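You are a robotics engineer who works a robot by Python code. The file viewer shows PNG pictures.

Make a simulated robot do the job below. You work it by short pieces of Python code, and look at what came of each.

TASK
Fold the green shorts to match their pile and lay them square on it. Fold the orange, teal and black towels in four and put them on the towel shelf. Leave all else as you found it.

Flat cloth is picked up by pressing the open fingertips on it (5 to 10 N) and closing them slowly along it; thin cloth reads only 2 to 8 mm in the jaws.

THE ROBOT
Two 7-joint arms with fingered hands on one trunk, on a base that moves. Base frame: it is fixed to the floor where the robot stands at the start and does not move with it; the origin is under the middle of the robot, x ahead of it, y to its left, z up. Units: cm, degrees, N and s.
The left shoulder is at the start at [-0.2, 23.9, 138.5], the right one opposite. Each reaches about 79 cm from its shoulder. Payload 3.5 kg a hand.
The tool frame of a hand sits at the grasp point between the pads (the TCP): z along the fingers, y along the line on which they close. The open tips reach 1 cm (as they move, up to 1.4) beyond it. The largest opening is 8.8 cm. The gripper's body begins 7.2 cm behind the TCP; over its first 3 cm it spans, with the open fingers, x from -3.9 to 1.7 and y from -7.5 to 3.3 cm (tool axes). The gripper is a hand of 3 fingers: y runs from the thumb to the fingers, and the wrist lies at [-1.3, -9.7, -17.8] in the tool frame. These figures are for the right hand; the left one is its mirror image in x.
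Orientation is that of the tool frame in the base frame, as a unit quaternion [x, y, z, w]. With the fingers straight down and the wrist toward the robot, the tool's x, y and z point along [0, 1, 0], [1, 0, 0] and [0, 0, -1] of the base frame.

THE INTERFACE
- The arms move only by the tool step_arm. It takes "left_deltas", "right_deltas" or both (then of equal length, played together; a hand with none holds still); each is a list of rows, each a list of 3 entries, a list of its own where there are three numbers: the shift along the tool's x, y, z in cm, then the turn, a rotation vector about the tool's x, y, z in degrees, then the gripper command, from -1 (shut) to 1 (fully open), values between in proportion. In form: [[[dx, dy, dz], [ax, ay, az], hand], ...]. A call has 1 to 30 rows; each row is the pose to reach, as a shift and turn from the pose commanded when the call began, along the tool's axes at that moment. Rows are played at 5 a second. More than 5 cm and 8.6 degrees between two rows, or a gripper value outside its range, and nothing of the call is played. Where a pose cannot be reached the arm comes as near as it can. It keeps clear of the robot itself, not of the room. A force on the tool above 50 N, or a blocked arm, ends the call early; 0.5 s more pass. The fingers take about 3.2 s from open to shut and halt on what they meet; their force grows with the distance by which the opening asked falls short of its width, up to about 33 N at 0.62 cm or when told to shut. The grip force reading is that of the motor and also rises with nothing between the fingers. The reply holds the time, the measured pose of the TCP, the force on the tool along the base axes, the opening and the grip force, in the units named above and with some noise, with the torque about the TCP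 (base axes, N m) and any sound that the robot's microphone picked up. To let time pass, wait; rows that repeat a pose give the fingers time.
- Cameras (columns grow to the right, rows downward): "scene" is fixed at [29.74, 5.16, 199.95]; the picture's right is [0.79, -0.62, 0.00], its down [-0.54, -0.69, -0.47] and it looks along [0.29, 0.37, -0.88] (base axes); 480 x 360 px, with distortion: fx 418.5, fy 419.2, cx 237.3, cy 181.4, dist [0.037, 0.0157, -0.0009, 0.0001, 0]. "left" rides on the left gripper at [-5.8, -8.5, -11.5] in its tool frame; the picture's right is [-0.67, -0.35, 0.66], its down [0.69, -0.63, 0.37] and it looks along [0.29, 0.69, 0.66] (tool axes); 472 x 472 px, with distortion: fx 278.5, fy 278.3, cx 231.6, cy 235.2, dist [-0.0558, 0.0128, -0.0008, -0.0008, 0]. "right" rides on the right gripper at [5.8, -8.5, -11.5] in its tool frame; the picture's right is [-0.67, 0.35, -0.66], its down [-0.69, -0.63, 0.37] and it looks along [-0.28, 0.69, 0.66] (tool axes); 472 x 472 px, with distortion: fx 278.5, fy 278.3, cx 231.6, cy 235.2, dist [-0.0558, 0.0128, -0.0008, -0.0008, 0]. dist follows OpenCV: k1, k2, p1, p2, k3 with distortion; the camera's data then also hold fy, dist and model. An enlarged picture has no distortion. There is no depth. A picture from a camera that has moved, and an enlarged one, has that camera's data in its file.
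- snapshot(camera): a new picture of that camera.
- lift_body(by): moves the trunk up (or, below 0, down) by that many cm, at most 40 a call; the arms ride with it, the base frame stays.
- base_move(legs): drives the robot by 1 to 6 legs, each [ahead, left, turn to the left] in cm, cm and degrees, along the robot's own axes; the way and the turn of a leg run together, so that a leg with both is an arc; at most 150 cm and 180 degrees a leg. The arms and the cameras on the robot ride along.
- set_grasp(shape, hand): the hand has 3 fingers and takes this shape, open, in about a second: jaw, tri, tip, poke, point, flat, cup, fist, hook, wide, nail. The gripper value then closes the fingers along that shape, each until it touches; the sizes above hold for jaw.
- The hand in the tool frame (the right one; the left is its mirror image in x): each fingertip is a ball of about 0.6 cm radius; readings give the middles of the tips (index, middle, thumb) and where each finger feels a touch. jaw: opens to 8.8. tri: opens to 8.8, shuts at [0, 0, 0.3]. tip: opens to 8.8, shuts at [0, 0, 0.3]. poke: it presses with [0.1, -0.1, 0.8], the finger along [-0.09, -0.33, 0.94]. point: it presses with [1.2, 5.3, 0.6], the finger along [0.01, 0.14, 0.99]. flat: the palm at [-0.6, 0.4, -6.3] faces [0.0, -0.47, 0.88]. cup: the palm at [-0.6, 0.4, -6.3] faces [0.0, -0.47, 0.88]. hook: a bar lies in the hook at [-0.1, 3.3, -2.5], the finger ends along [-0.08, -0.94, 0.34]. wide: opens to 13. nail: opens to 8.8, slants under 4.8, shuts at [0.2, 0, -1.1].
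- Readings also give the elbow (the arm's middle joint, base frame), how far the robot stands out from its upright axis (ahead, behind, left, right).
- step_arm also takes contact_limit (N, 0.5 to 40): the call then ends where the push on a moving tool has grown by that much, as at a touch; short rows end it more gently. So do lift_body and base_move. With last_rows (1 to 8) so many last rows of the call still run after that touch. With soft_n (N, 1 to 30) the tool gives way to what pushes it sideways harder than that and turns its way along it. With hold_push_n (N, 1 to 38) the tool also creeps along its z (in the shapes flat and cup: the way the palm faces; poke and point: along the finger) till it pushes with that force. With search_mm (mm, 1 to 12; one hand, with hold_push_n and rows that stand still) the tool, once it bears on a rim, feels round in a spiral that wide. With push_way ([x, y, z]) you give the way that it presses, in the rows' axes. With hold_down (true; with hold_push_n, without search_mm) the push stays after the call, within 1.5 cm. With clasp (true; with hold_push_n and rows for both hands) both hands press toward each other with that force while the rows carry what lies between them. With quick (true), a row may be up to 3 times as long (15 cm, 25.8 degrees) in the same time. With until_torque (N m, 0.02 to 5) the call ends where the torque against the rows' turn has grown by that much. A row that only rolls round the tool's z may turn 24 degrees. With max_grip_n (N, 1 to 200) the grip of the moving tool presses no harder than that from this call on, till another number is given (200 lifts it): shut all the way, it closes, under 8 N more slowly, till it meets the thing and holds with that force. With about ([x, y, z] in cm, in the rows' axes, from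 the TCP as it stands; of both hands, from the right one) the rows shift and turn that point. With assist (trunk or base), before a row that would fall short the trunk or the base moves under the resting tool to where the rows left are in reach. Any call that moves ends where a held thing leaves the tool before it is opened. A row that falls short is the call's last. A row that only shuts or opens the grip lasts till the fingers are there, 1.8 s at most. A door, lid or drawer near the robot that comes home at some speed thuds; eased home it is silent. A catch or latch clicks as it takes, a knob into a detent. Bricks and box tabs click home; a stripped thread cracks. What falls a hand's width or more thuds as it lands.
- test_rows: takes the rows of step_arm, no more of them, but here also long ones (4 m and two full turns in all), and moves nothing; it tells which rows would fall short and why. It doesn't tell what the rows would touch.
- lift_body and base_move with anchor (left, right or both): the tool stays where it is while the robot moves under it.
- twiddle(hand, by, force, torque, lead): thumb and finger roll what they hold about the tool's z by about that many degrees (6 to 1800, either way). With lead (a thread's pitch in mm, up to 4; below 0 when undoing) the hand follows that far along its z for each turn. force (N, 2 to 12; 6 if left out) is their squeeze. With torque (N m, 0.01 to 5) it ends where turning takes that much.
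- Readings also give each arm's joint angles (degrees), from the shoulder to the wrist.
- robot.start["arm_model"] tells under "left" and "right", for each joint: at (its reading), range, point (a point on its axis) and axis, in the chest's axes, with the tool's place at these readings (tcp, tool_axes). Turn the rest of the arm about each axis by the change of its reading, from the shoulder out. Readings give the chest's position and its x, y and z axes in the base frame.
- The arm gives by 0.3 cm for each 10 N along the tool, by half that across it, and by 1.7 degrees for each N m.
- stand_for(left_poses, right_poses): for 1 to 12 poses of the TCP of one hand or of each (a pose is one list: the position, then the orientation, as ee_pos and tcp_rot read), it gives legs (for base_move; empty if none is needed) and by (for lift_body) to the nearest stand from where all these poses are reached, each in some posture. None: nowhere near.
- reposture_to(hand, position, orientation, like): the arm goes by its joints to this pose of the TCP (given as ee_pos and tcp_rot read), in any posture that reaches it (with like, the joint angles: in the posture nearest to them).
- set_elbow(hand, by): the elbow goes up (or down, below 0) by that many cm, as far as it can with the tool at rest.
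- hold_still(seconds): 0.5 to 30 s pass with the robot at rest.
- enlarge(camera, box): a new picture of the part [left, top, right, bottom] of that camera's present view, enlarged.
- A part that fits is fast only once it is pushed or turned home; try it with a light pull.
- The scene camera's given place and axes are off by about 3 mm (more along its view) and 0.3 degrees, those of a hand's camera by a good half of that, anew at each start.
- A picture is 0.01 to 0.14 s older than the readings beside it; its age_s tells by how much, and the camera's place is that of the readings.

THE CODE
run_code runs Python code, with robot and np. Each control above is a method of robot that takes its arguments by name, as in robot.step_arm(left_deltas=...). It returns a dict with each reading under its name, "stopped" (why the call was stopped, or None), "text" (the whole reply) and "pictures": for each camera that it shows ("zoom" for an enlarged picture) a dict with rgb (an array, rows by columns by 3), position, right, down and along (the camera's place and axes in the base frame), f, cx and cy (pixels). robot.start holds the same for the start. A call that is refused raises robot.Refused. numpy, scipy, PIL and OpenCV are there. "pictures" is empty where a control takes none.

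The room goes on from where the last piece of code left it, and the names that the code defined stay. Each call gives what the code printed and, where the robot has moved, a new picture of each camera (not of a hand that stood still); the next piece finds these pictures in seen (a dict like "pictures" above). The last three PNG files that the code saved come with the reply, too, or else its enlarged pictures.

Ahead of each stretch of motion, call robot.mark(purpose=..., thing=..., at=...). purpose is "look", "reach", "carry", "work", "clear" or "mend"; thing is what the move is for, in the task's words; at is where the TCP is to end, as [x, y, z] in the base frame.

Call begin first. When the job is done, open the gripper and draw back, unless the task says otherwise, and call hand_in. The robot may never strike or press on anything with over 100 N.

Request:
begin()

```text
The code runs in /workdir/runs/start0.
time_s: 0.0
left_ee_pos: [21.88, 34.1, 98.26]
left_tcp_rot: [0.707, 0.707, 0.0, 0.0]
left_contact_force: [0.0, 0.0, 0.0]
left_ft_torque: [0.0, 0.0, 0.0]
left_width: 8.76
left_grasp_force: 0.1
left_shape: jaw
left_fingertips: [[-0.56, 4.88, 0.05], [0.86, 4.98, 0.3], [0.0, -5.09, 0.11]]
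left_joint angles: [-37.5, 16.7, 10.0, 134.9, 46.8, -73.8, 15.2]
left_elbow: [-16.3, 31.7, 114.1]
right_ee_pos: [33.93, 4.61, 147.7]
right_tcp_rot: [0.707, 0.707, 0.002, 0.001]
right_contact_force: [0.0, 0.0, 0.0]
right_ft_torque: [0.0, 0.0, 0.0]
right_width: 8.76
right_grasp_force: 0.2
right_shape: jaw
right_fingertips: [[0.55, 4.89, 0.2], [-0.99, 4.94, 0.27], [0.0, -4.99, 0.1]]
right_joint angles: [127.9, 37.8, -69.0, 101.0, 136.4, -119.7, 132.8]
right_elbow: [24.9, -25.3, 161.4]
trunk travel left (down, up): [-45.5, 0.0]
robot x, y, heading: [-0.24, 0.21, -0.1]
stands out: [40.0, 23.0, 41.0, 31.0]
chest position: [-2.95, 0.13, 137.97]
chest axes: [[1.0, 0.0, -0.0004], [0.0, 1.0, -0.001], [0.0004, 0.001, 1.0]]
at 0 s; pictures: scene, right, left
```

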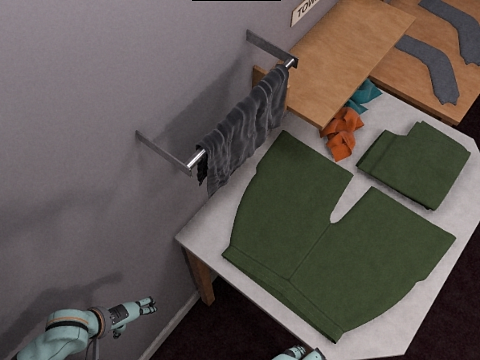

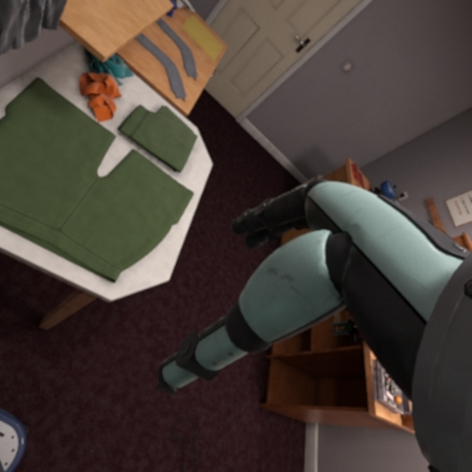

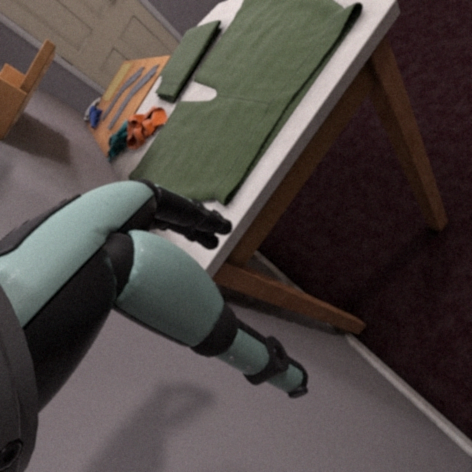

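```python
import json
print(robot.start.keys())
for k,p in robot.start['pictures'].items():
    print(k,{a:b for a,b in p.items() if a!='rgb'})
print(robot.start['arm_model'])
r=robot.enlarge(camera='scene',box=[160,90,480,360])
r=robot.enlarge(camera='scene',box=[300,60,480,220])
r=robot.enlarge(camera='scene',box=[120,0,360,200])
print({a:b for a,b in r['pictures']['zoom'].items() if a!='rgb'}, r['pictures']['zoom']['rgb'].shape)
```

```text
dict_keys(['stopped', 'text', 'time_s', 'left_ee_pos', 'left_tcp_rot', 'left_contact_force', 'left_ft_torque', 'left_width', 'left_grasp_force', 'left_shape', 'left_fingertips', 'left_joint angles', 'left_elbow', 'right_ee_pos', 'right_tcp_rot', 'right_contact_force', 'right_ft_torque', 'right_width', 'right_grasp_force', 'right_shape', 'right_fingertips', 'right_joint angles', 'right_elbow', 'trunk travel left (down, up)', 'robot x, y, heading', 'stands out', 'chest position', 'chest axes', 'pictures', 'arm_model'])
scene {'position': array([ 29.74,   5.16, 199.95]), 'right': array([ 0.7881, -0.6155,  0.    ]), 'down': array([-0.5417, -0.6936, -0.4749]), 'along': array([ 0.2923,  0.3743, -0.8801]), 'f': 418.5, 'cx': 237.3, 'cy': 181.4, 'fy': 419.2, 'dist': array([ 0.037 ,  0.0157, -0.0009,  0.0001,  0.    ]), 'model': 'radial', 'age_s': 0.112}
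right {'position': array([ 25.43,  10.38, 159.2 ]), 'right': array([ 0.3468, -0.6714,  0.655 ]), 'down': array([-0.6285, -0.6847, -0.3691]), 'along': array([ 0.6962, -0.2837, -0.6594]), 'f': 278.5, 'cx': 231.6, 'cy': 235.2, 'fy': 278.3, 'dist': array([-0.0558,  0.0128, -0.0008, -0.0008,  0.    ]), 'model': 'radial', 'age_s': 0.094}
left {'position': array([ 13.4 ,  28.26, 109.82]), 'right': array([-0.3492, -0.6699, -0.6551]), 'down': array([-0.6298,  0.6855, -0.3653]), 'along': array([ 0.6938,  0.2851, -0.6614]), 'f': 278.5, 'cx': 231.6, 'cy': 235.2, 'fy': 278.3, 'dist': array([-0.0558,  0.0128, -0.0008, -0.0008,  0.    ]), 'model': 'radial', 'age_s': 0.107}
{'left': {'at': [-37.5, 16.66, 9.98, 134.87, 46.84, -73.81, 15.19], 'range': [[-66.0, 170.0], [-23.0, 147.0], [-147.0, 147.0], [2.0, 144.0], [-164.0, 164.0], [-164.0, 164.0], [-172.0, 172.0]], 'point': [[3.96, 17.17, 0.13], [2.74, 23.79, 0.53], [-2.75, 25.83, -6.34], [-13.32, 31.6, -23.88], [-3.99, 33.53, -24.98], [15.11, 35.15, -21.74], [18.42, 35.16, -26.13]], 'axis': [[0.0001, -0.9551, -0.2964], [0.7936, 0.1804, -0.5811], [0.6084, -0.2264, 0.7606], [0.1431, -0.9114, -0.3858], [-0.9825, -0.0837, -0.1666], [-0.4822, -0.8362, 0.2613], [-0.6026, -0.0013, 0.798]], 'slides': [False, False, False, False, False, False, False], 'tcp': [24.81, 33.91, -39.51], 'tool_axes': [[-0.0003, 1.0, 0.0014], [1.0, 0.0003, 0.001], [0.001, 0.0014, -1.0]]}, 'right': {'at': [127.87, 37.79, -68.97, 100.97, 136.37, -119.66, 132.8], 'range': [[-66.0, 170.0], [-23.0, 147.0], [-147.0, 147.0], [2.0, 144.0], [-164.0, 164.0], [-164.0, 164.0], [-172.0, 172.0]], 'point': [[3.96, -17.43, 0.1], [5.53, -23.22, 3.17], [12.2, -24.73, 9.07], [27.88, -25.43, 23.43], [29.06, -16.29, 26.1], [27.07, 2.99, 27.62], [30.4, 3.01, 23.24]], 'axis': [[-0.0001, -0.9556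, 0.2946], [0.6141, -0.2326, -0.7542], [0.7387, -0.1669, 0.653], [-0.6729, -0.1268, 0.7288], [-0.1025, 0.9917, 0.0779], [0.8082, 0.5888, -0.0113], [0.6054, 0.0032, -0.7959]], 'slides': [False, False, False, False, False, False, False], 'tcp': [36.84, 4.32, 9.88], 'tool_axes': [[-0.0004, 1.0, 0.0036], [1.0, 0.0004, 0.0045], [0.0045, 0.0036, -1.0]]}}
{'position': array([ 29.74,   5.16, 199.95]), 'right': array([ 0.7881, -0.6155,  0.    ]), 'down': array([-0.5417, -0.6936, -0.4749]), 'along': array([ 0.2923,  0.3743, -0.8801]), 'f': 757.3, 'cx': 235.1, 'cy': 324.7, 'age_s': 0.112} (358, 480, 3)
at 0 s; pictures: 002_zoom.png, 003_zoom.png, 004_zoom.png
```

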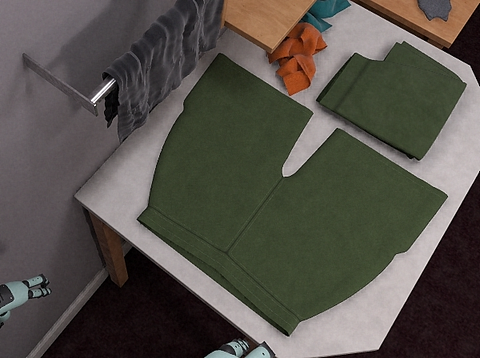

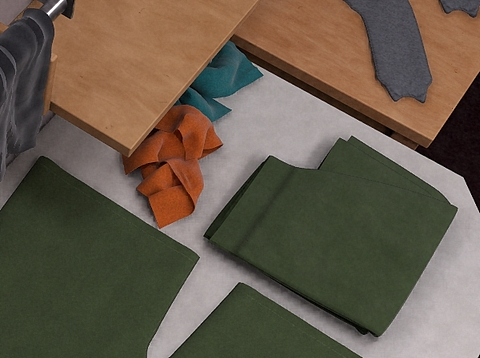

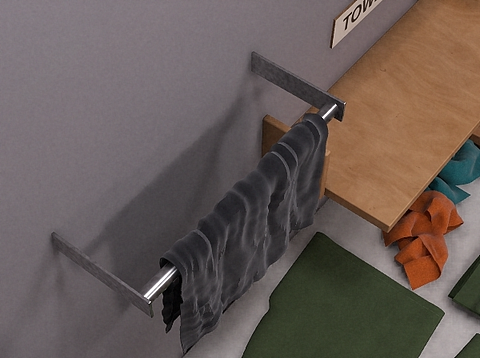

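```python
r=robot.enlarge(camera='scene',box=[180,120,260,210])
r=robot.enlarge(camera='scene',box=[345,110,480,220])
r=robot.enlarge(camera='scene',box=[310,70,400,170])
```

```text
at 0 s; pictures: 005_zoom.png, 006_zoom.png, 007_zoom.png
```

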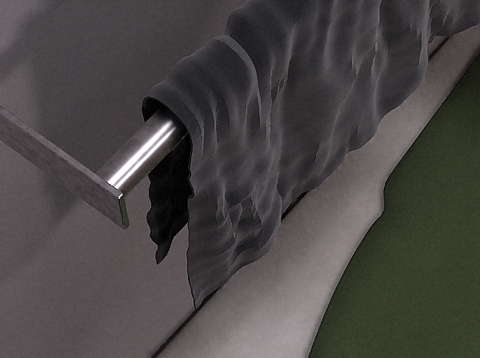

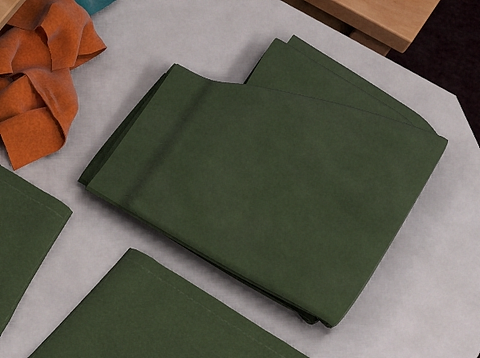

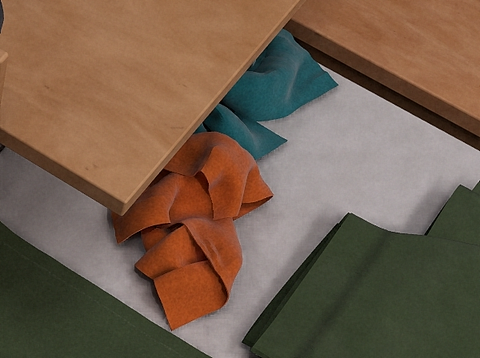

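```python
r=robot.enlarge(camera='right',box=[0,0,240,240])
r=robot.enlarge(camera='right',box=[100,80,220,200])
r=robot.enlarge(camera='left',box=[0,0,260,220])
```

```text
at 0 s; pictures: 008_zoom.png, 009_zoom.png, 010_zoom.png
```

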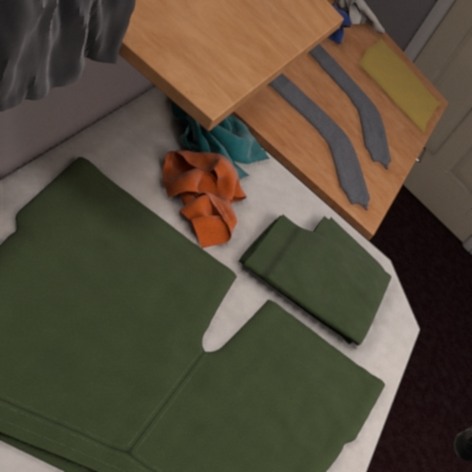

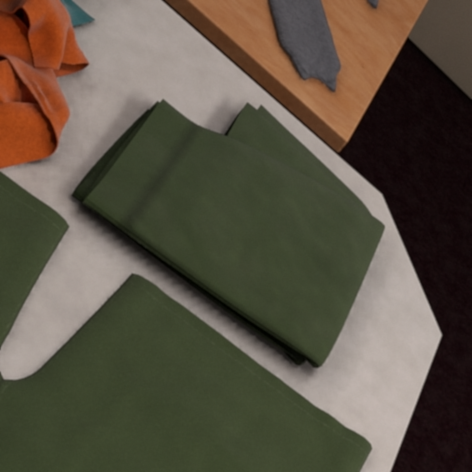

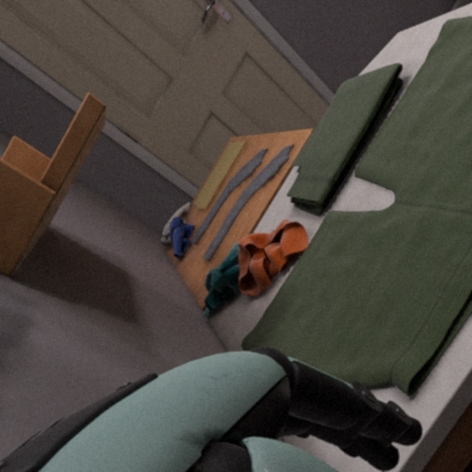

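```python
import cv2, numpy as np
from PIL import Image, ImageDraw
from scipy.spatial.transform import Rotation as Rot
np.set_printoptions(precision=2,suppress=True,linewidth=160)
def cam_K(p):
    return np.array([[p['f'],0,p['cx']],[0,p.get('fy',p['f']),p['cy']],[0,0,1.]]), np.array(p.get('dist',[0,0,0,0,0]),float)
def cam_R(p):
    R=np.array([p['right'],p['down'],p['along']],float)
    u,s,vt=np.linalg.svd(R); return u@vt
def ray(p,u,v):
    K,d=cam_K(p)
    x=cv2.undistortPoints(np.array([[[u,v]]],float),K,d)[0,0]
    w=cam_R(p).T@np.array([x[0],x[1],1.]); return np.array(p['position'],float), w/np.linalg.norm(w)
def onz(p,u,v,z):
    o,w=ray(p,u,v); return o+w*(z-o[2])/w[2]
def onplane(p,u,v,ax,c):
    o,w=ray(p,u,v); return o+w*(c-o[ax])/w[ax]
def proj(p,P):
    P=np.atleast_2d(np.array(P,float)); K,d=cam_K(p)
    c=(P-np.array(p['position']))@cam_R(p).T
    x=c[:,0]/c[:,2]; y=c[:,1]/c[:,2]; r2=x*x+y*y
    k=1+d[0]*r2+d[1]*r2*r2+d[4]*r2**3
    xd=x*k+2*d[2]*x*y+d[3]*(r2+2*x*x); yd=y*k+d[2]*(r2+2*y*y)+2*d[3]*x*y
    uv=np.stack([K[0,0]*xd+K[0,2],K[1,1]*yd+K[1,2]],1)
    uv[(c[:,2]<=0)|(r2>3)]=-1e4
    return uv
def tri(*obs):
    A=np.zeros((3,3));b=np.zeros(3);rs=[]
    for p,u,v in obs:
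        o,w=ray(p,u,v); M=np.eye(3)-np.outer(w,w); A+=M; b+=M@o; rs.append((o,M))
    X=np.linalg.solve(A,b); return X, [round(float(np.linalg.norm(M@(X-o))),2) for o,M in rs]
def ortho(p,z,x0,x1,y0,y1,s=8,name=None,grid=10,gain=1.0):
    # picture: up = +x, left = +y
    H=int((x1-x0)*s);W=int((y1-y0)*s)
    xs=x1-(np.arange(H)+.5)/s; ys=y1-(np.arange(W)+.5)/s
    X,Y=np.meshgrid(xs,ys,indexing='ij')
    uv=proj(p,np.stack([X.ravel(),Y.ravel(),np.full(X.size,z)],1)).astype(np.float32)
    im=cv2.remap(np.ascontiguousarray(p['rgb']),uv[:,0].reshape(H,W),uv[:,1].reshape(H,W),cv2.INTER_CUBIC)
    if gain!=1: im=(255*(im/255.)**(1/gain)).astype(np.uint8)
    if name:
        I=Image.fromarray(im).convert('RGBA'); ov=Image.new('RGBA',I.size,(0,0,0,0)); d=ImageDraw.Draw(ov)
        for x in range(int(np.ceil(x0/grid))*grid,int(x1)+1,grid):
            r=(x1-x)*s; d.line([(0,r),(W,r)],fill=(255,255,0,70)); d.text((2,r-11),'x%d'%x,fill=(255,255,0,255))
        for y in range(int(np.ceil(y0/grid))*grid,int(y1)+1,grid):
            c=(y1-y)*s; d.line([(c,0),(c,H)],fill=(255,255,0,70)); d.text((c+2,2),'y%d'%y,fill=(0,255,255,255))
        Image.alpha_composite(I,ov).convert('RGB').save(name)
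    return im
S0=robot.start['pictures']
def up(p,name,box=None,k=2,gain=1.0):
    im=p['rgb']
    if box: im=im[box[1]:box[3],box[0]:box[2]]
    if gain!=1: im=(255*(im/255.)**(1/gain)).astype(np.uint8)
    Image.fromarray(im).resize((im.shape[1]*k,im.shape[0]*k),Image.BICUBIC).save(name)
up(S0['scene'],'a.png',gain=1.3);up(S0['right'],'b.png',gain=1.3);up(S0['left'],'c.png',gain=1.3)
```

```text
at 0 s; pictures: a.png, b.png, c.png
```

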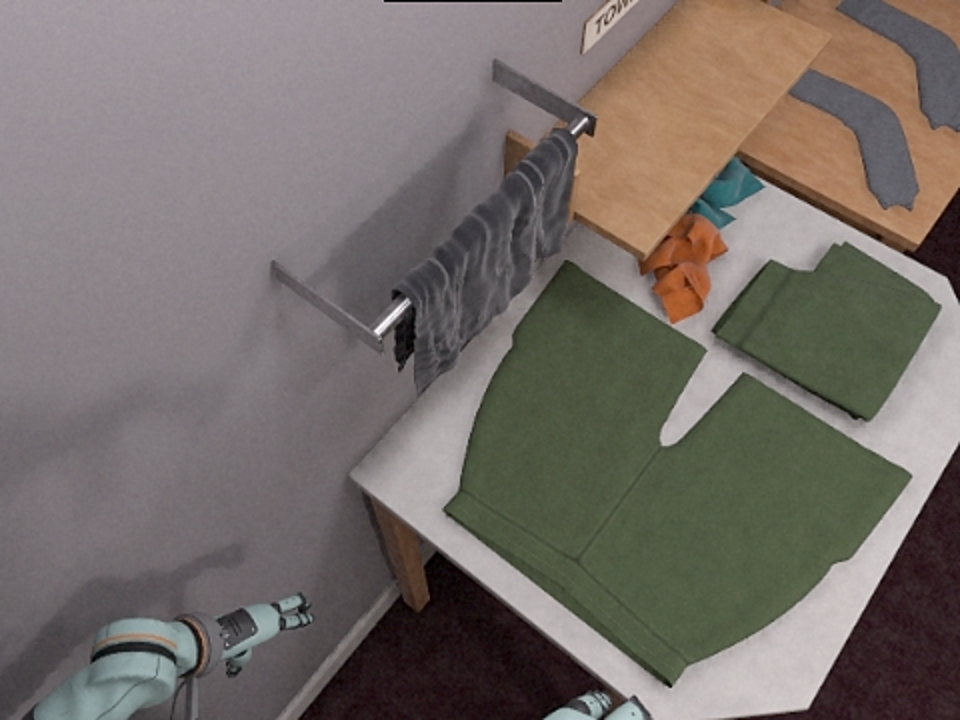

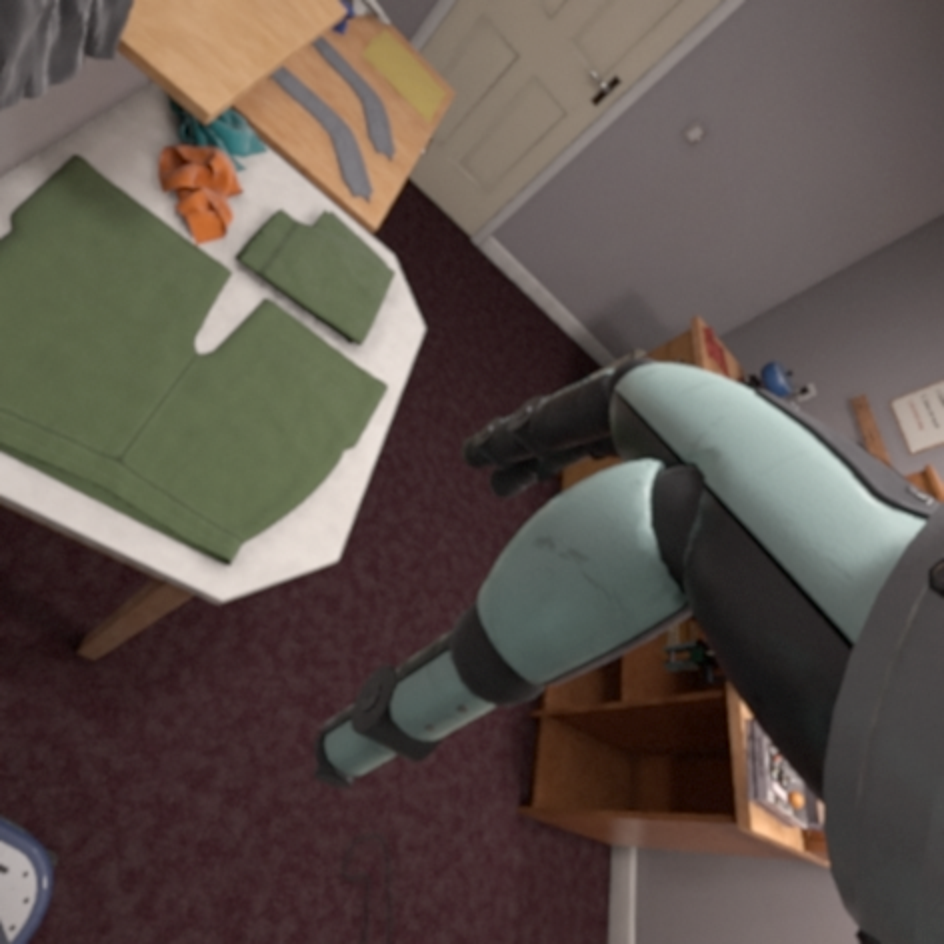

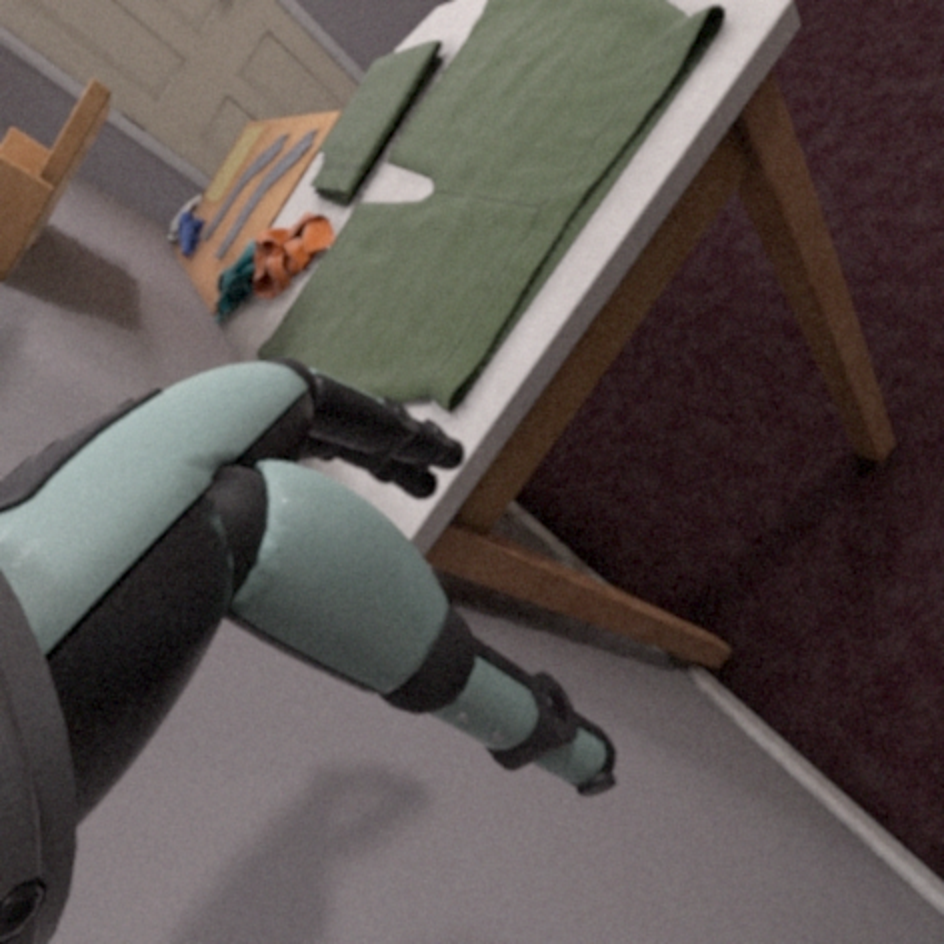

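```python
sc,rc,lc=S0['scene'],S0['right'],S0['left']
def t2(**k):
    return tri(*[({'s':sc,'r':rc,'l':lc}[n],(v[0]-.5)/2,(v[1]-.5)/2) for n,v in k.items()])
print('waist R',t2(s=(672,686),r=(230,563),l=(722,10)))
print('crotch',t2(s=(665,446),r=(199,353),l=(435,188)))
print('L leg in',t2(s=(706,350),r=(231,272),l=(357,203)))
print('R leg in',t2(s=(745,373),r=(266,299),l=(388,162)))
print('L leg out',t2(s=(567,260),r=(76,155),l=(259,353)))
print('waist L',t2(s=(444,511),l=(450,409)))
print('table corner',t2(s=(351,475),l=(415,542)))
print('table c2',t2(s=(808,709),r=(340,561)))
print('table c3',t2(s=(946,276),r=(394,254)))
print('shelf corner',t2(s=(643,254),r=(207,116),l=(92,80)))
print('shelf corner',t2(s=(643,254),r=(207,116)))
print('shelf corner far',t2(s=(831,35),r=(346,12)))
print('pile top near R',t2(s=(870,419),r=(360,340),l=(437,41)))
print('pile top near L',t2(s=(719,334),r=(241,260),l=(347,195)))
print('pile top far L',t2(s=(771,259),r=(281,210),l=(314,183)))
print('pile top far R',t2(s=(941,306),r=(394,272)))
print('side table corner',t2(s=(916,248),r=(374,229)))
```

```text
waist R (array([59.86,  1.24, 81.17]), [0.05, 0.35, 0.39])
crotch (array([83.71, 26.5 , 80.23]), [0.2, 0.36, 0.51])
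L leg in (array([100.75,  34.72,  80.81]), [0.29, 0.39, 0.17])
R leg in (array([102.84,  27.71,  80.23]), [0.31, 0.32, 0.25])
L leg out (array([94.41, 61.48, 81.27]), [0.46, 0.4, 0.54])
waist L (array([50.47, 39.12, 80.81]), [0.04, 0.04])
table corner (array([43.44, 50.64, 79.56]), [2.07, 2.07])
table c2 (array([ 71.52, -11.39,  82.1 ]), [0.1, 0.1])
table c3 (array([139.95,  19.5 ,  83.22]), [0.22, 0.22])
shelf corner (array([ 85.13,  41.17, 113.04]), [0.27, 0.18, 0.13])
shelf corner (array([ 84.84,  41.06, 113.39]), [0.2, 0.2])
shelf corner far (array([131.97,  51.93, 114.31]), [0.39, 0.39])
pile top near R (array([110.27,  10.42,  82.97]), [0.25, 0.59, 0.39])
pile top near L (array([103.92,  35.22,  81.68]), [0.2, 0.29, 0.13])
pile top far L (array([121.13,  39.35,  82.28]), [0.75, 0.46, 0.84])
pile top far R (array([133.71,  16.32,  84.16]), [0.13, 0.13])
side table corner (array([140.91,  26.33,  83.06]), [0.05, 0.05])
at 0 s; pictures: none, as the robot has not moved
```

```python
ortho(sc,80.3,35,160,-25,80,s=8,name='a.png',gain=1.3)
ortho(rc,80.3,35,160,-25,80,s=8,name='b.png',gain=1.3)
z=robot.enlarge(camera='scene',box=[345,110,480,220])['pictures']['zoom']
ortho(z,82.5,98,143,2,47,s=20,name='c.png',gain=1.8,grid=5)
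```

```text
at 0 s; pictures: a.png, b.png, c.png
```

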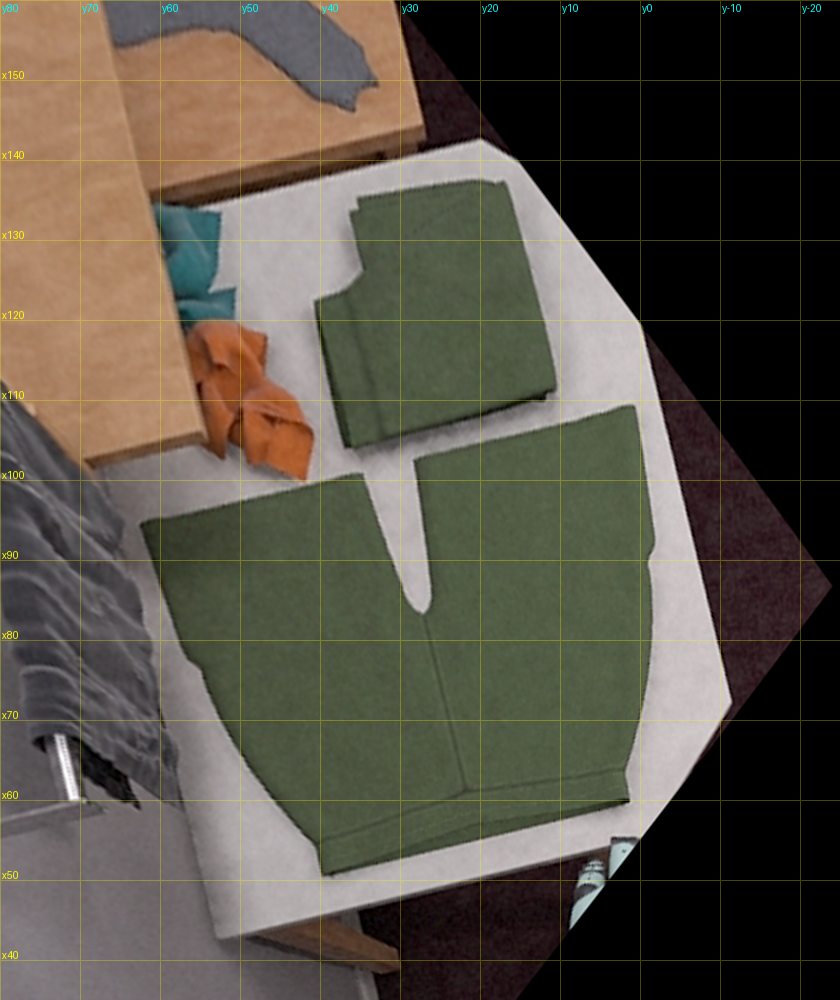

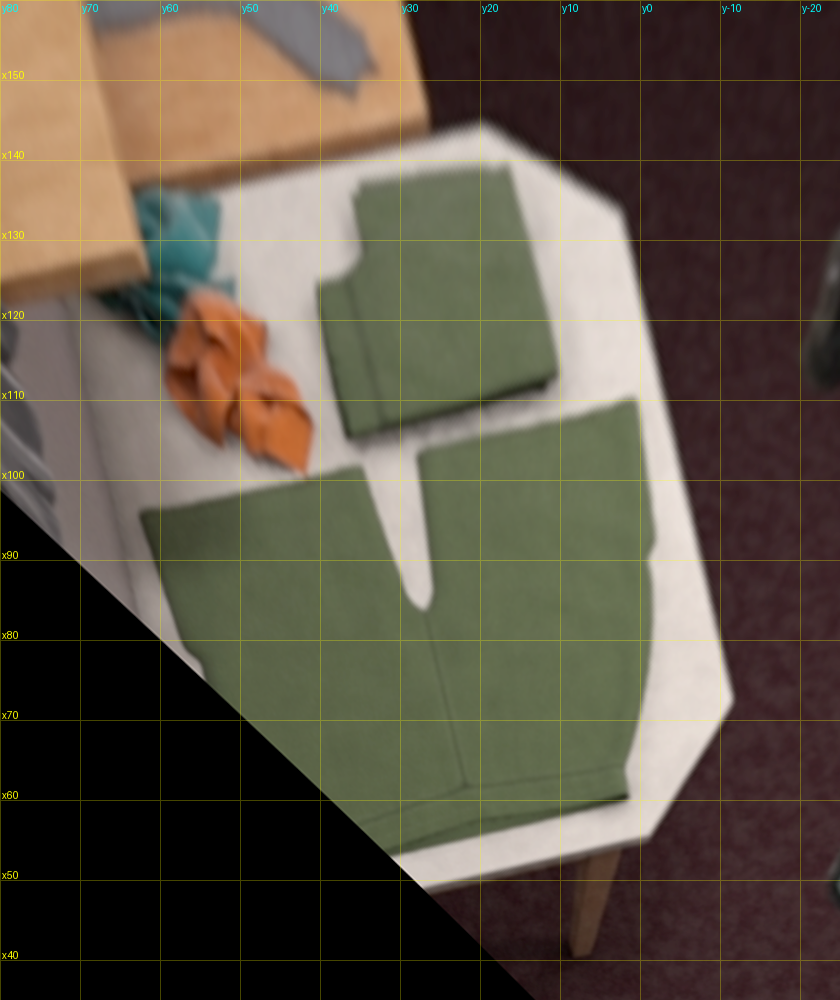

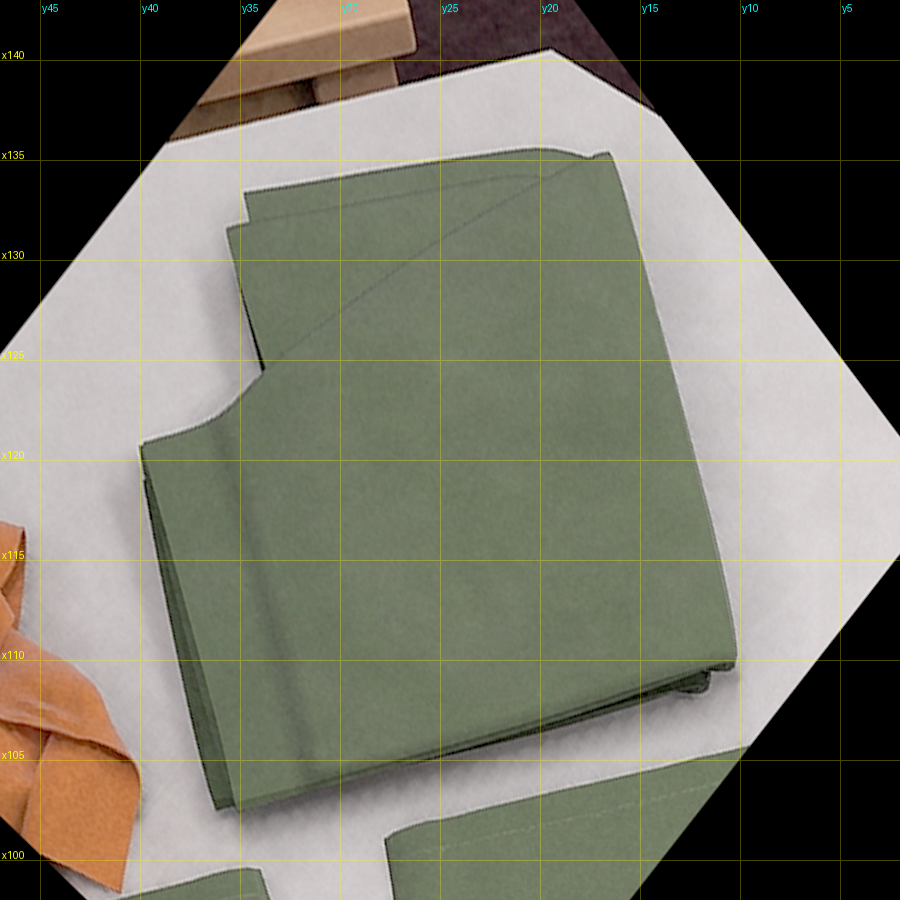

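```python
TH=np.radians(13.2)
RT=np.array([[np.cos(TH),-np.sin(TH),0],[np.sin(TH),np.cos(TH),0],[0,0,1]])
def T2B(p): return np.array(p,float)@RT.T
def B2T(p): return np.array(p,float)@RT
def tcam(p):
    q=dict(p)
    for k in('position','right','down','along'): q[k]=B2T(p[k])
    return q
ortho(rc,0,-60,280,-220,80,s=3,name='a.png',gain=1.8,grid=20)
ortho(tcam(sc),80.3,45,160,-35,55,s=9,name='b.png',gain=1.4)
z=robot.enlarge(camera='right',box=[0,380,90,470])['pictures']['zoom']
up(z,'c.png',k=1,gain=1.5)
print(onz(rc,15,440,0),onz(rc,15,440,30))
```

```text
[ 17.37 -18.19   0.  ] [ 18.89 -12.81  30.  ]
at 0 s; pictures: a.png, b.png, c.png
```

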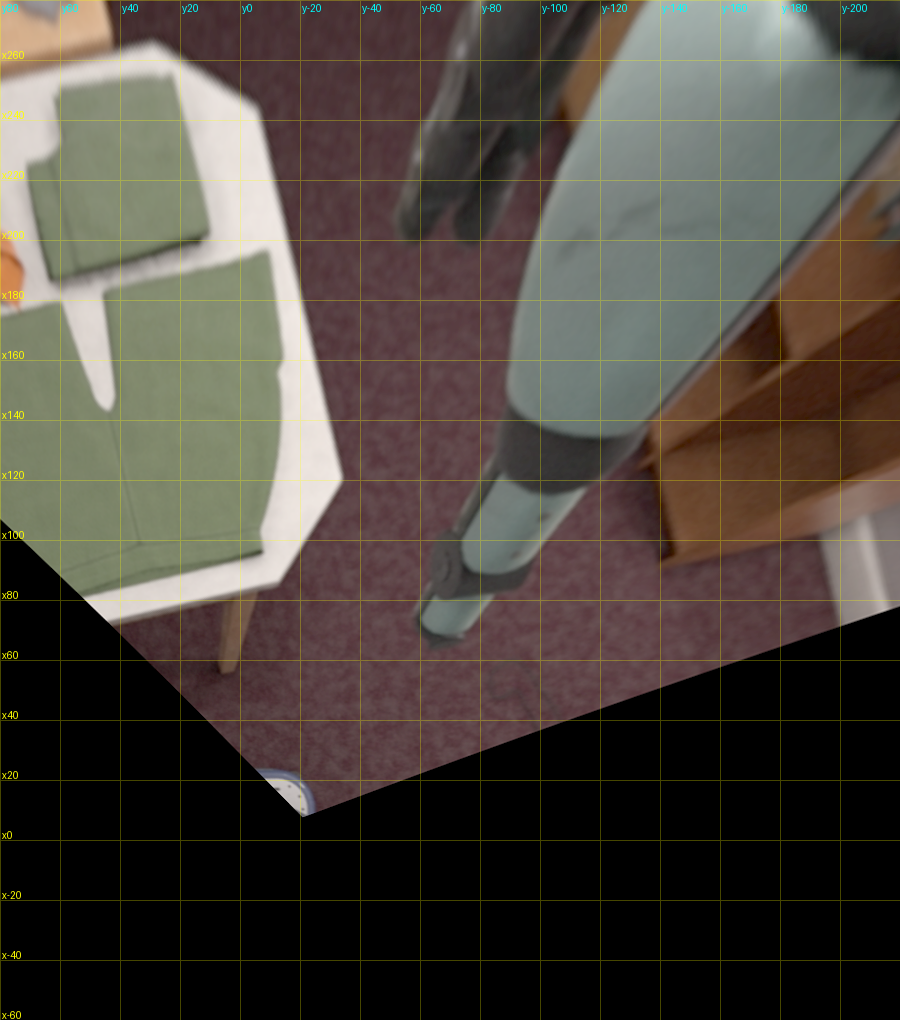

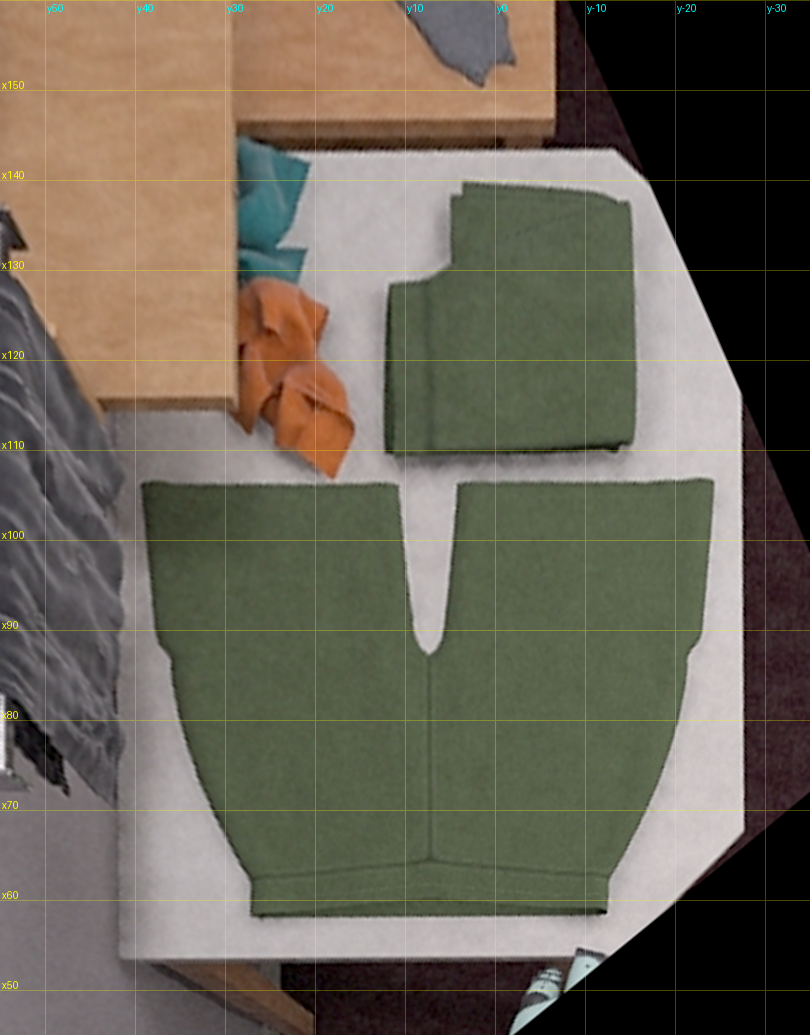

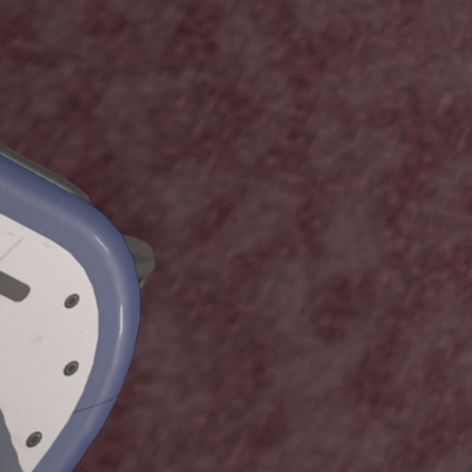

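```python
ts,tr,tl=tcam(sc),tcam(rc),tcam(lc)
print('shelf near',B2T([85.13,41.17,113.04]),'far',B2T([131.97,51.93,114.31]))
print('shelf back corner', onz(ts,581/2,100/2,113.2), onz(ts,640/2,40/2,113.2), onz(ts,680/2,3/2,113.2), onz(ts,831/2,35/2,113.2), onz(ts,770/2,4/2,113.2))
print('skirting',onz(tl,690/2,668/2,8),onz(tl,944/2,905/2,8),onz(ts,400/2,580/2,8),onz(ts,280/2,716/2,8))
for vw in (42.5,43.5,44.5):
    a=onplane(ts,272/2,262/2,1,vw); b=onplane(ts,494/2,60/2,1,vw)
    print(vw,a,b,onz(ts,382/2,340/2,a[2]),onz(ts,596/2,118/2,b[2]), 'bar',onz(ts,380/2,330/2,a[2]-1.2),onz(ts,585/2,122/2,b[2]-1.2))
def quatT(R_t):  # rotation given in the table frame -> base quaternion
    return Rot.from_matrix(RT@R_t).as_quat()
def Rdown(yaw):  # fingers down, tool y (thumb->fingers) at this angle in the table frame
    c,s=np.cos(np.radians(yaw)),np.sin(np.radians(yaw))
    y=np.array([c,s,0]);z=np.array([0,0,-1.]);return np.stack([np.cross(y,z),y,z],1)
def pose(p,R): return [float(v) for v in T2B(p)]+[float(v) for v in quatT(R)]
def sf(L=None,R=None):
    k={}
    if L:k['left_poses']=[pose(*a) for a in L]
    if R:k['right_poses']=[pose(*a) for a in R]
    try:
        r=robot.stand_for(**k); return r['text'] if isinstance(r,dict) else r
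    except robot.Refused as e: return 'refused '+str(e)
print(sf(L=[([104,36,81],Rdown(0))]))
print(sf(L=[([104,36,81],Rdown(90))]))
print(sf(R=[([104,36,81],Rdown(90))]))
print(sf(L=[([104,36,81],Rdown(0)),([104,-21,81],Rdown(0))],R=[([60,24,81],Rdown(0)),([60,-10,81],Rdown(0))]))
print(sf(R=[([104,36,81],Rdown(90)),([104,-21,81],Rdown(90))],L=[([60,24,81],Rdown(90)),([60,-10,81],Rdown(90))]))
```

```text
shelf near [ 92.28  20.64 113.04] far [140.34  20.42 114.31]
shelf back corner [108.72  42.21 113.2 ] [123.83  42.36 113.2 ] [134.12  42.03 113.2 ] [141.77  21.01 113.2 ] [142.17  31.3  113.2 ]
skirting [54.99 41.18  8.  ] [13.57 41.83  8.  ] [56.36 41.17  8.  ] [19.26 42.15  8.  ]
42.5 [ 54.27  42.5  133.91] [ 88.57  42.5  134.2 ] [ 54.45  28.6  133.91] [ 88.59  28.84 134.2 ] bar [ 55.58  30.02 132.71] [ 88.46  29.99 133.  ]
43.5 [ 54.82  43.5  132.42] [ 89.89  43.5  132.71] [ 55.    29.29 132.42] [ 89.91  29.53 132.71] bar [ 56.14  30.72 131.22] [ 89.75  30.69 131.51]
44.5 [ 55.37  44.5  130.93] [ 91.21  44.5  131.23] [ 55.55  29.97 130.93] [ 91.23  30.22 131.23] bar [ 56.71  31.43 129.73] [ 91.05  31.4  130.03]
legs: [[30.0, 15.0, 0.0], [0.0, 0.0, -15.0]]
by: -30.0
legs: [[30.0, 15.0, 0.0], [0.0, 0.0, -30.0]]
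by: -30.0
legs: [[30.0, 15.0, 0.0], [0.0, 0.0, 90.0]]
by: -40.0
legs: None
by: None
legs: None
by: None
at 0 s; pictures: scene
```

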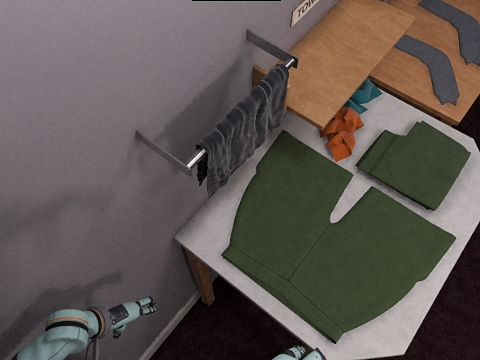

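```python
for x in (55,60,65,70,75,80,85,90,95):
    r=robot.stand_for(right_poses=[[x,-24,81,.7071,.7071,0,0]])
    print(x,r['text'].replace('\n',' '))
print(r.keys())
for d in (30,40,50,60):
    r=robot.test_rows(left_deltas=[[[0,d,17],[0,0,0],1]])
    print(d,r['text'])
```

```text
55 legs: [] by: -20.0
60 legs: [] by: -30.0
65 legs: [] by: -30.0
70 legs: [] by: -40.0
75 legs: [[7.5, 0.0, 0.0]] by: -40.0
80 legs: [[7.5, 0.0, 0.0]] by: -40.0
85 legs: [[15.0, 0.0, 0.0]] by: -40.0
90 legs: [[22.5, 0.0, 0.0]] by: -40.0
95 legs: [[22.5, 0.0, 0.0]] by: -40.0
dict_keys(['stopped', 'text', 'legs', 'by', 'pictures'])
30 every row is in reach
left fingertips at the last pose, as now bent (base frame): [[56.8, 33.5, 81.2], [56.9, 34.9, 81.1], [46.9, 34.0, 81.3]]
40 left hand would fall short: row 1 (row 1: the arm is stretched; short by 5.8 cm and 0.0 degrees; the last pose is in reach with the trunk moved by -15.0 cm; with assist the robot looks for a place from which the rows are in reach)
left fingertips at the last pose, as now bent (base frame): [[66.8, 33.5, 81.2], [66.9, 34.9, 81.1], [56.9, 34.0, 81.3]]
50 left hand would fall short: row 1 (row 1: the arm is stretched; short by 14.3 cm and 0.0 degrees; the last pose is in reach with the trunk moved by -30.0 cm; with assist the robot looks for a place from which the rows are in reach)
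left fingertips at the last pose, as now bent (base frame): [[76.8, 33.5, 81.3], [76.9, 34.9, 81.2], [66.9, 34.0, 81.3]]
60 left hand would fall short: row 1 (row 1: the arm is stretched; short by 23.1 cm and 0.0 degrees; the last pose is in reach with the trunk moved by -40.0 cm; with assist the robot looks for a place from which the rows are in reach)
left fingertips at the last pose, as now bent (base frame): [[86.8, 33.5, 81.3], [86.9, 34.9, 81.2], [76.9, 34.0, 81.4]]
at 0 s; pictures: scene
```

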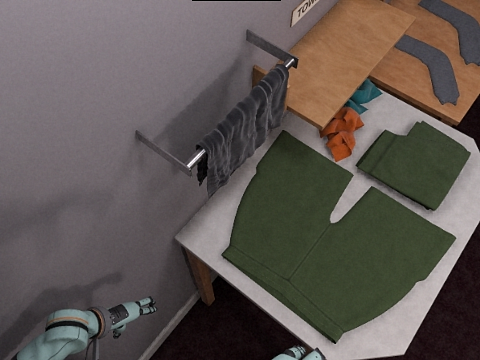

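```python
import re
def q(x,y,z):
    r=robot.test_rows(left_deltas=[[[y-34.1,x-21.88,98.26-z],[0,0,0],1]])['text']
    if 'every row' in r: return 0
    m=re.search(r'trunk moved by (-?[\d.]+)',r)
    if m and 'base' not in r.split('left fingertips')[0]: return float(m.group(1))
    return r.split('\n')[0][r.find('degrees'):][:110]
for z in (81,100,116):
    print('z',z,[(x,q(x,24,z)) for x in range(54,96,3)])
```

```text
z 81 [(54, 0), (57, -10.0), (60, -15.0), (63, -15.0), (66, -20.0), (69, -25.0), (72, -30.0), (75, -35.0), (78, -40.0), (81, -45.0), (84, -40.0), (87, 'degrees; no clear posture reaches the last pose from here; it does with the base 20.0 cm ahead and 0.0 to the '), (90, 'degrees; no clear posture reaches the last pose from here; it does with the base 20.0 cm ahead and 0.0 to the '), (93, 'degrees; no clear posture reaches the last pose from here; it does with the base 20.0 cm ahead and 0.0 to the ')]
z 100 [(54, 0), (57, 0), (60, 0), (63, 0), (66, 0), (69, -15.0), (72, -25.0), (75, -20.0), (78, -30.0), (81, 'degrees; no clear posture reaches the last pose from here; it does with the base 10.0 cm ahead and 0.0 to the '), (84, 'degrees; no clear posture reaches the last pose from here; it does with the base 10.0 cm ahead and 0.0 to the '), (87, 'degrees; no clear posture reaches the last pose from here; it does with the base 20.0 cm ahead and 0.0 to the '), (90, 'degrees; no clear posture reaches the last pose from here; it does with the base 20.0 cm ahead and 0.0 to the '), (93, 'degrees; no clear posture reaches the last pose from here; it does with the base 20.0 cm ahead and 0.0 to the ')]
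z 116 [(54, 0), (57, 0), (60, 0), (63, 0), (66, 0), (69, 0), (72, -5.0), (75, 'degrees; no clear posture reaches the last pose from here; it does with the base 10.0 cm ahead and 0.0 to the '), (78, 'degrees; no clear posture reaches the last pose from here; it does with the base 10.0 cm ahead and 0.0 to the '), (81, 'degrees; no clear posture reaches the last pose from here; it does with the base 20.0 cm ahead and 0.0 to the '), (84, 'degrees; no clear posture reaches the last pose from here; it does with the base 20.0 cm ahead and 0.0 to the '), (87, 'degrees; no clear posture reaches the last pose from here; it does with the base 20.0 cm ahead and 0.0 to the '), (90, 'degrees; no clear posture reaches the last pose from here; it does with the base 30.0 cm ahead and 0.0 to the '), (93, 'degrees; no clear posture reaches the last pose from here; it does with the base 30.0 cm ahead and 0.0 to the ')]
at 0 s; pictures: scene
```

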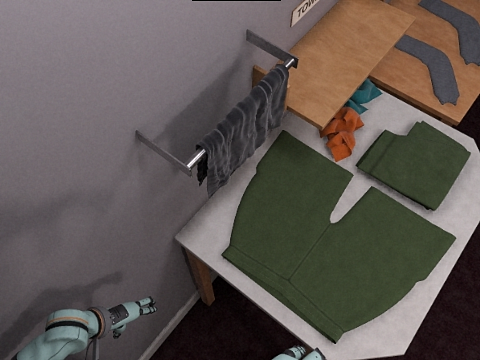

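```python
from scipy.interpolate import PchipInterpolator, CubicSpline
from scipy.spatial.transform import Slerp
last=dict(robot.start)
def upd(r):
    for k,v in r.items():
        if k not in('pictures',): last[k]=v
    return r
def cur(h):
    return B2T(last[h+'_ee_pos']), RT.T@Rot.from_quat(last[h+'_tcp_rot']).as_matrix()
def basepose():
    x,y,a=last['robot x, y, heading']; p=B2T([x,y,0]); return np.array([p[0],p[1],a-np.degrees(TH)])
def show(r=None):
    if r is not None and r.get('stopped'): print('STOPPED:',r['stopped'])
    for h in('left','right'):
        p,R=cur(h)
        print(h[0].upper(),'p',p,'z',R[:,2],'y',R[:,1],'w',last[h+'_width'],'gf',last[h+'_grasp_force'],'F',B2T(last[h+'_contact_force']),'q',np.round(last[h+'_joint angles']).astype(int),'el',B2T(last[h+'_elbow']).round())
    print('t',last['time_s'],'base',basepose(),'chest',B2T(last['chest position']),'cx',B2T(last['chest axes'][0]),'trunk',last['trunk travel left (down, up)'])
def mark(purpose,thing,at): robot.mark(purpose=purpose,thing=thing,at=[round(float(v),1) for v in T2B(at)])
def leg_to(goal,frac=1.0,frm=None):
    b=basepose() if frm is None else np.array(frm,float)
    a=np.radians(b[2]); d=np.array(goal[:2])-b[:2]
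    d=np.array([np.cos(a)*d[0]+np.sin(a)*d[1],-np.sin(a)*d[0]+np.cos(a)*d[1]])
    t=np.radians(goal[2]-b[2])
    if abs(t)>1e-4:
        V=np.array([[np.sin(t),-(1-np.cos(t))],[1-np.cos(t),np.sin(t)]])/t; d=np.linalg.solve(V,d)
    return [float(d[0]*frac),float(d[1]*frac),float(np.degrees(t)*frac)]
def ride(h,goal):
    b=basepose();p,_=cur(h);Rz=Rot.from_euler('z',goal[2]-b[2],degrees=True).as_matrix()
    return Rz@(p-[b[0],b[1],0])+[goal[0],goal[1],0]
goal=[86,-58,105]
lg=leg_to(goal,0.4);print(lg)
mark('reach','green shorts',ride('left',goal))
r=upd(robot.base_move(legs=[lg]));print(r['text']);show(r)
t=np.radians(lg[2]);V=np.array([[np.sin(t),-(1-np.cos(t))],[1-np.cos(t),np.sin(t)]])/t;print('twist would give',V@lg[:2])
```

```text
[8.76845145446342, -49.263915548316035, 47.32]
time_s: 3.2
left_ee_pos: [16.7, -1.46, 98.22]
left_tcp_rot: [0.362, 0.932, -0.001, 0.002]
left_contact_force: [-0.1, -1.1, 0.2]
left_ft_torque: [0.15, 0.03, 0.07]
left_width: 8.76
left_grasp_force: 0.2
left_shape: jaw
left_fingertips: [[-0.56, 4.88, 0.05], [0.86, 4.98, 0.3], [0.0, -5.09, 0.11]]
left_joint angles: [-37.5, 16.7, 10.0, 134.9, 46.9, -73.9, 15.3]
left_elbow: [-7.2, -31.3, 114.1]
right_ee_pos: [46.5, -12.43, 147.72]
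right_tcp_rot: [0.362, 0.932, 0.001, 0.001]
right_contact_force: [1.0, -0.7, -0.4]
right_ft_torque: [0.15, 0.05, 0.2]
right_width: 8.76
right_grasp_force: 0.1
right_shape: jaw
right_fingertips: [[0.55, 4.89, 0.2], [-0.99, 4.94, 0.27], [0.0, -4.99, 0.1]]
right_joint angles: [127.9, 37.7, -69.0, 100.9, 136.4, -119.7, 132.7]
right_elbow: [62.7, -39.4, 161.4]
trunk travel left (down, up): [-45.5, 0.0]
robot x, y, heading: [27.05, -40.57, 47.3]
stands out: [40.0, 26.0, 41.0, 31.0]
chest position: [24.9, -42.68, 137.97]
chest axes: [[0.6755, 0.7374, -0.0001], [-0.7374, 0.6755, -0.003], [-0.0021, 0.0021, 1.0]]
L p [15.93 -5.23 98.22] z [ 0. -0. -1.] y [ 0.83  0.56 -0.  ] w 8.76 gf 0.2 F [-0.35 -1.05  0.2 ] q [-38  17  10 135  47 -74  15] el [-14. -29. 114.]
R p [ 42.43 -22.72 147.72] z [ 0.  0. -1.] y [0.83 0.56 0.  ] w 8.76 gf 0.1 F [ 0.81 -0.91 -0.4 ] q [ 128   38  -69  101  136 -120  133] el [ 52. -53. 161.]
t 3.2 base [ 17.07 -45.67  34.1 ] chest [ 14.5  -47.24 137.97] cx [ 0.83  0.56 -0.  ] trunk [-45.5, 0.0]
twist would give [ 27.02 -40.43]
at 3 s; pictures: scene, right, left
```

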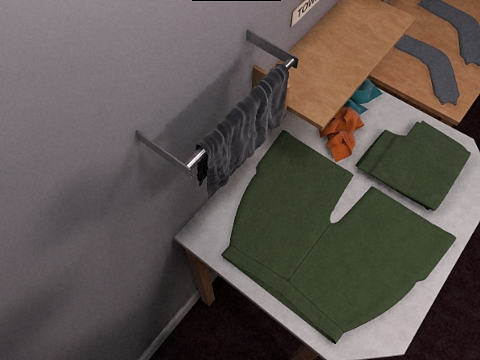

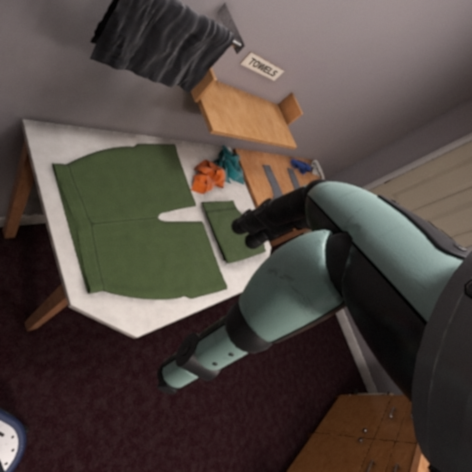

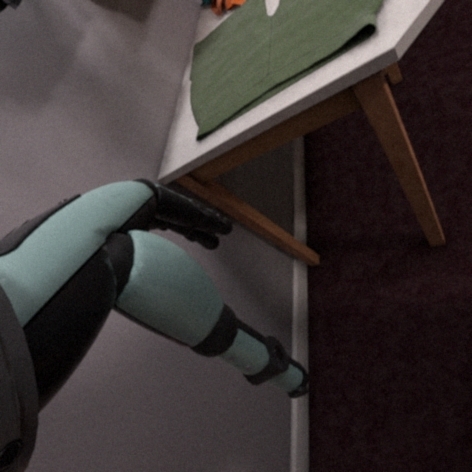

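```python
P1={k:tcam(v) for k,v in seen.items()}
z1=tcam(robot.enlarge(camera='right',box=[180,0,320,150])['pictures']['zoom'])
z2=tcam(robot.enlarge(camera='right',box=[80,0,250,110])['pictures']['zoom'])
up(z1,'a.png',gain=1.4);up(z2,'b.png',gain=1.8)
print('leg foot',onz(P1['left'],438,245,0),onz(P1['right'],30,327,0))
mark('reach','green shorts',ride('left',goal))
r=upd(robot.base_move(legs=[leg_to(goal)]));show(r)
```

```text
leg foot [54.17 -9.29  0.  ] [56.53 -8.96  0.  ]
L p [ 46.51 -45.19  98.23] z [ 0. -0. -1.] y [-0.22  0.98 -0.  ] w 8.76 gf 0.1 F [ 1.5  -1.07  0.  ] q [-38  17  10 135  47 -74  15] el [ 57. -82. 114.]
R p [ 72.55 -27.01 147.72] z [ 0.  0. -1.] y [-0.22  0.98  0.  ] w 8.76 gf 0.1 F [ 0.15 -0.24 -0.5 ] q [ 128   38  -69  101  136 -120  133] el [104. -29. 161.]
t 7.4 base [ 84.48 -58.94 102.7 ] chest [ 85.05 -62.01 137.97] cx [-0.22  0.98 -0.  ] trunk [-45.5, 0.0]
at 7 s; pictures: scene, right, left, a.png, b.png
```

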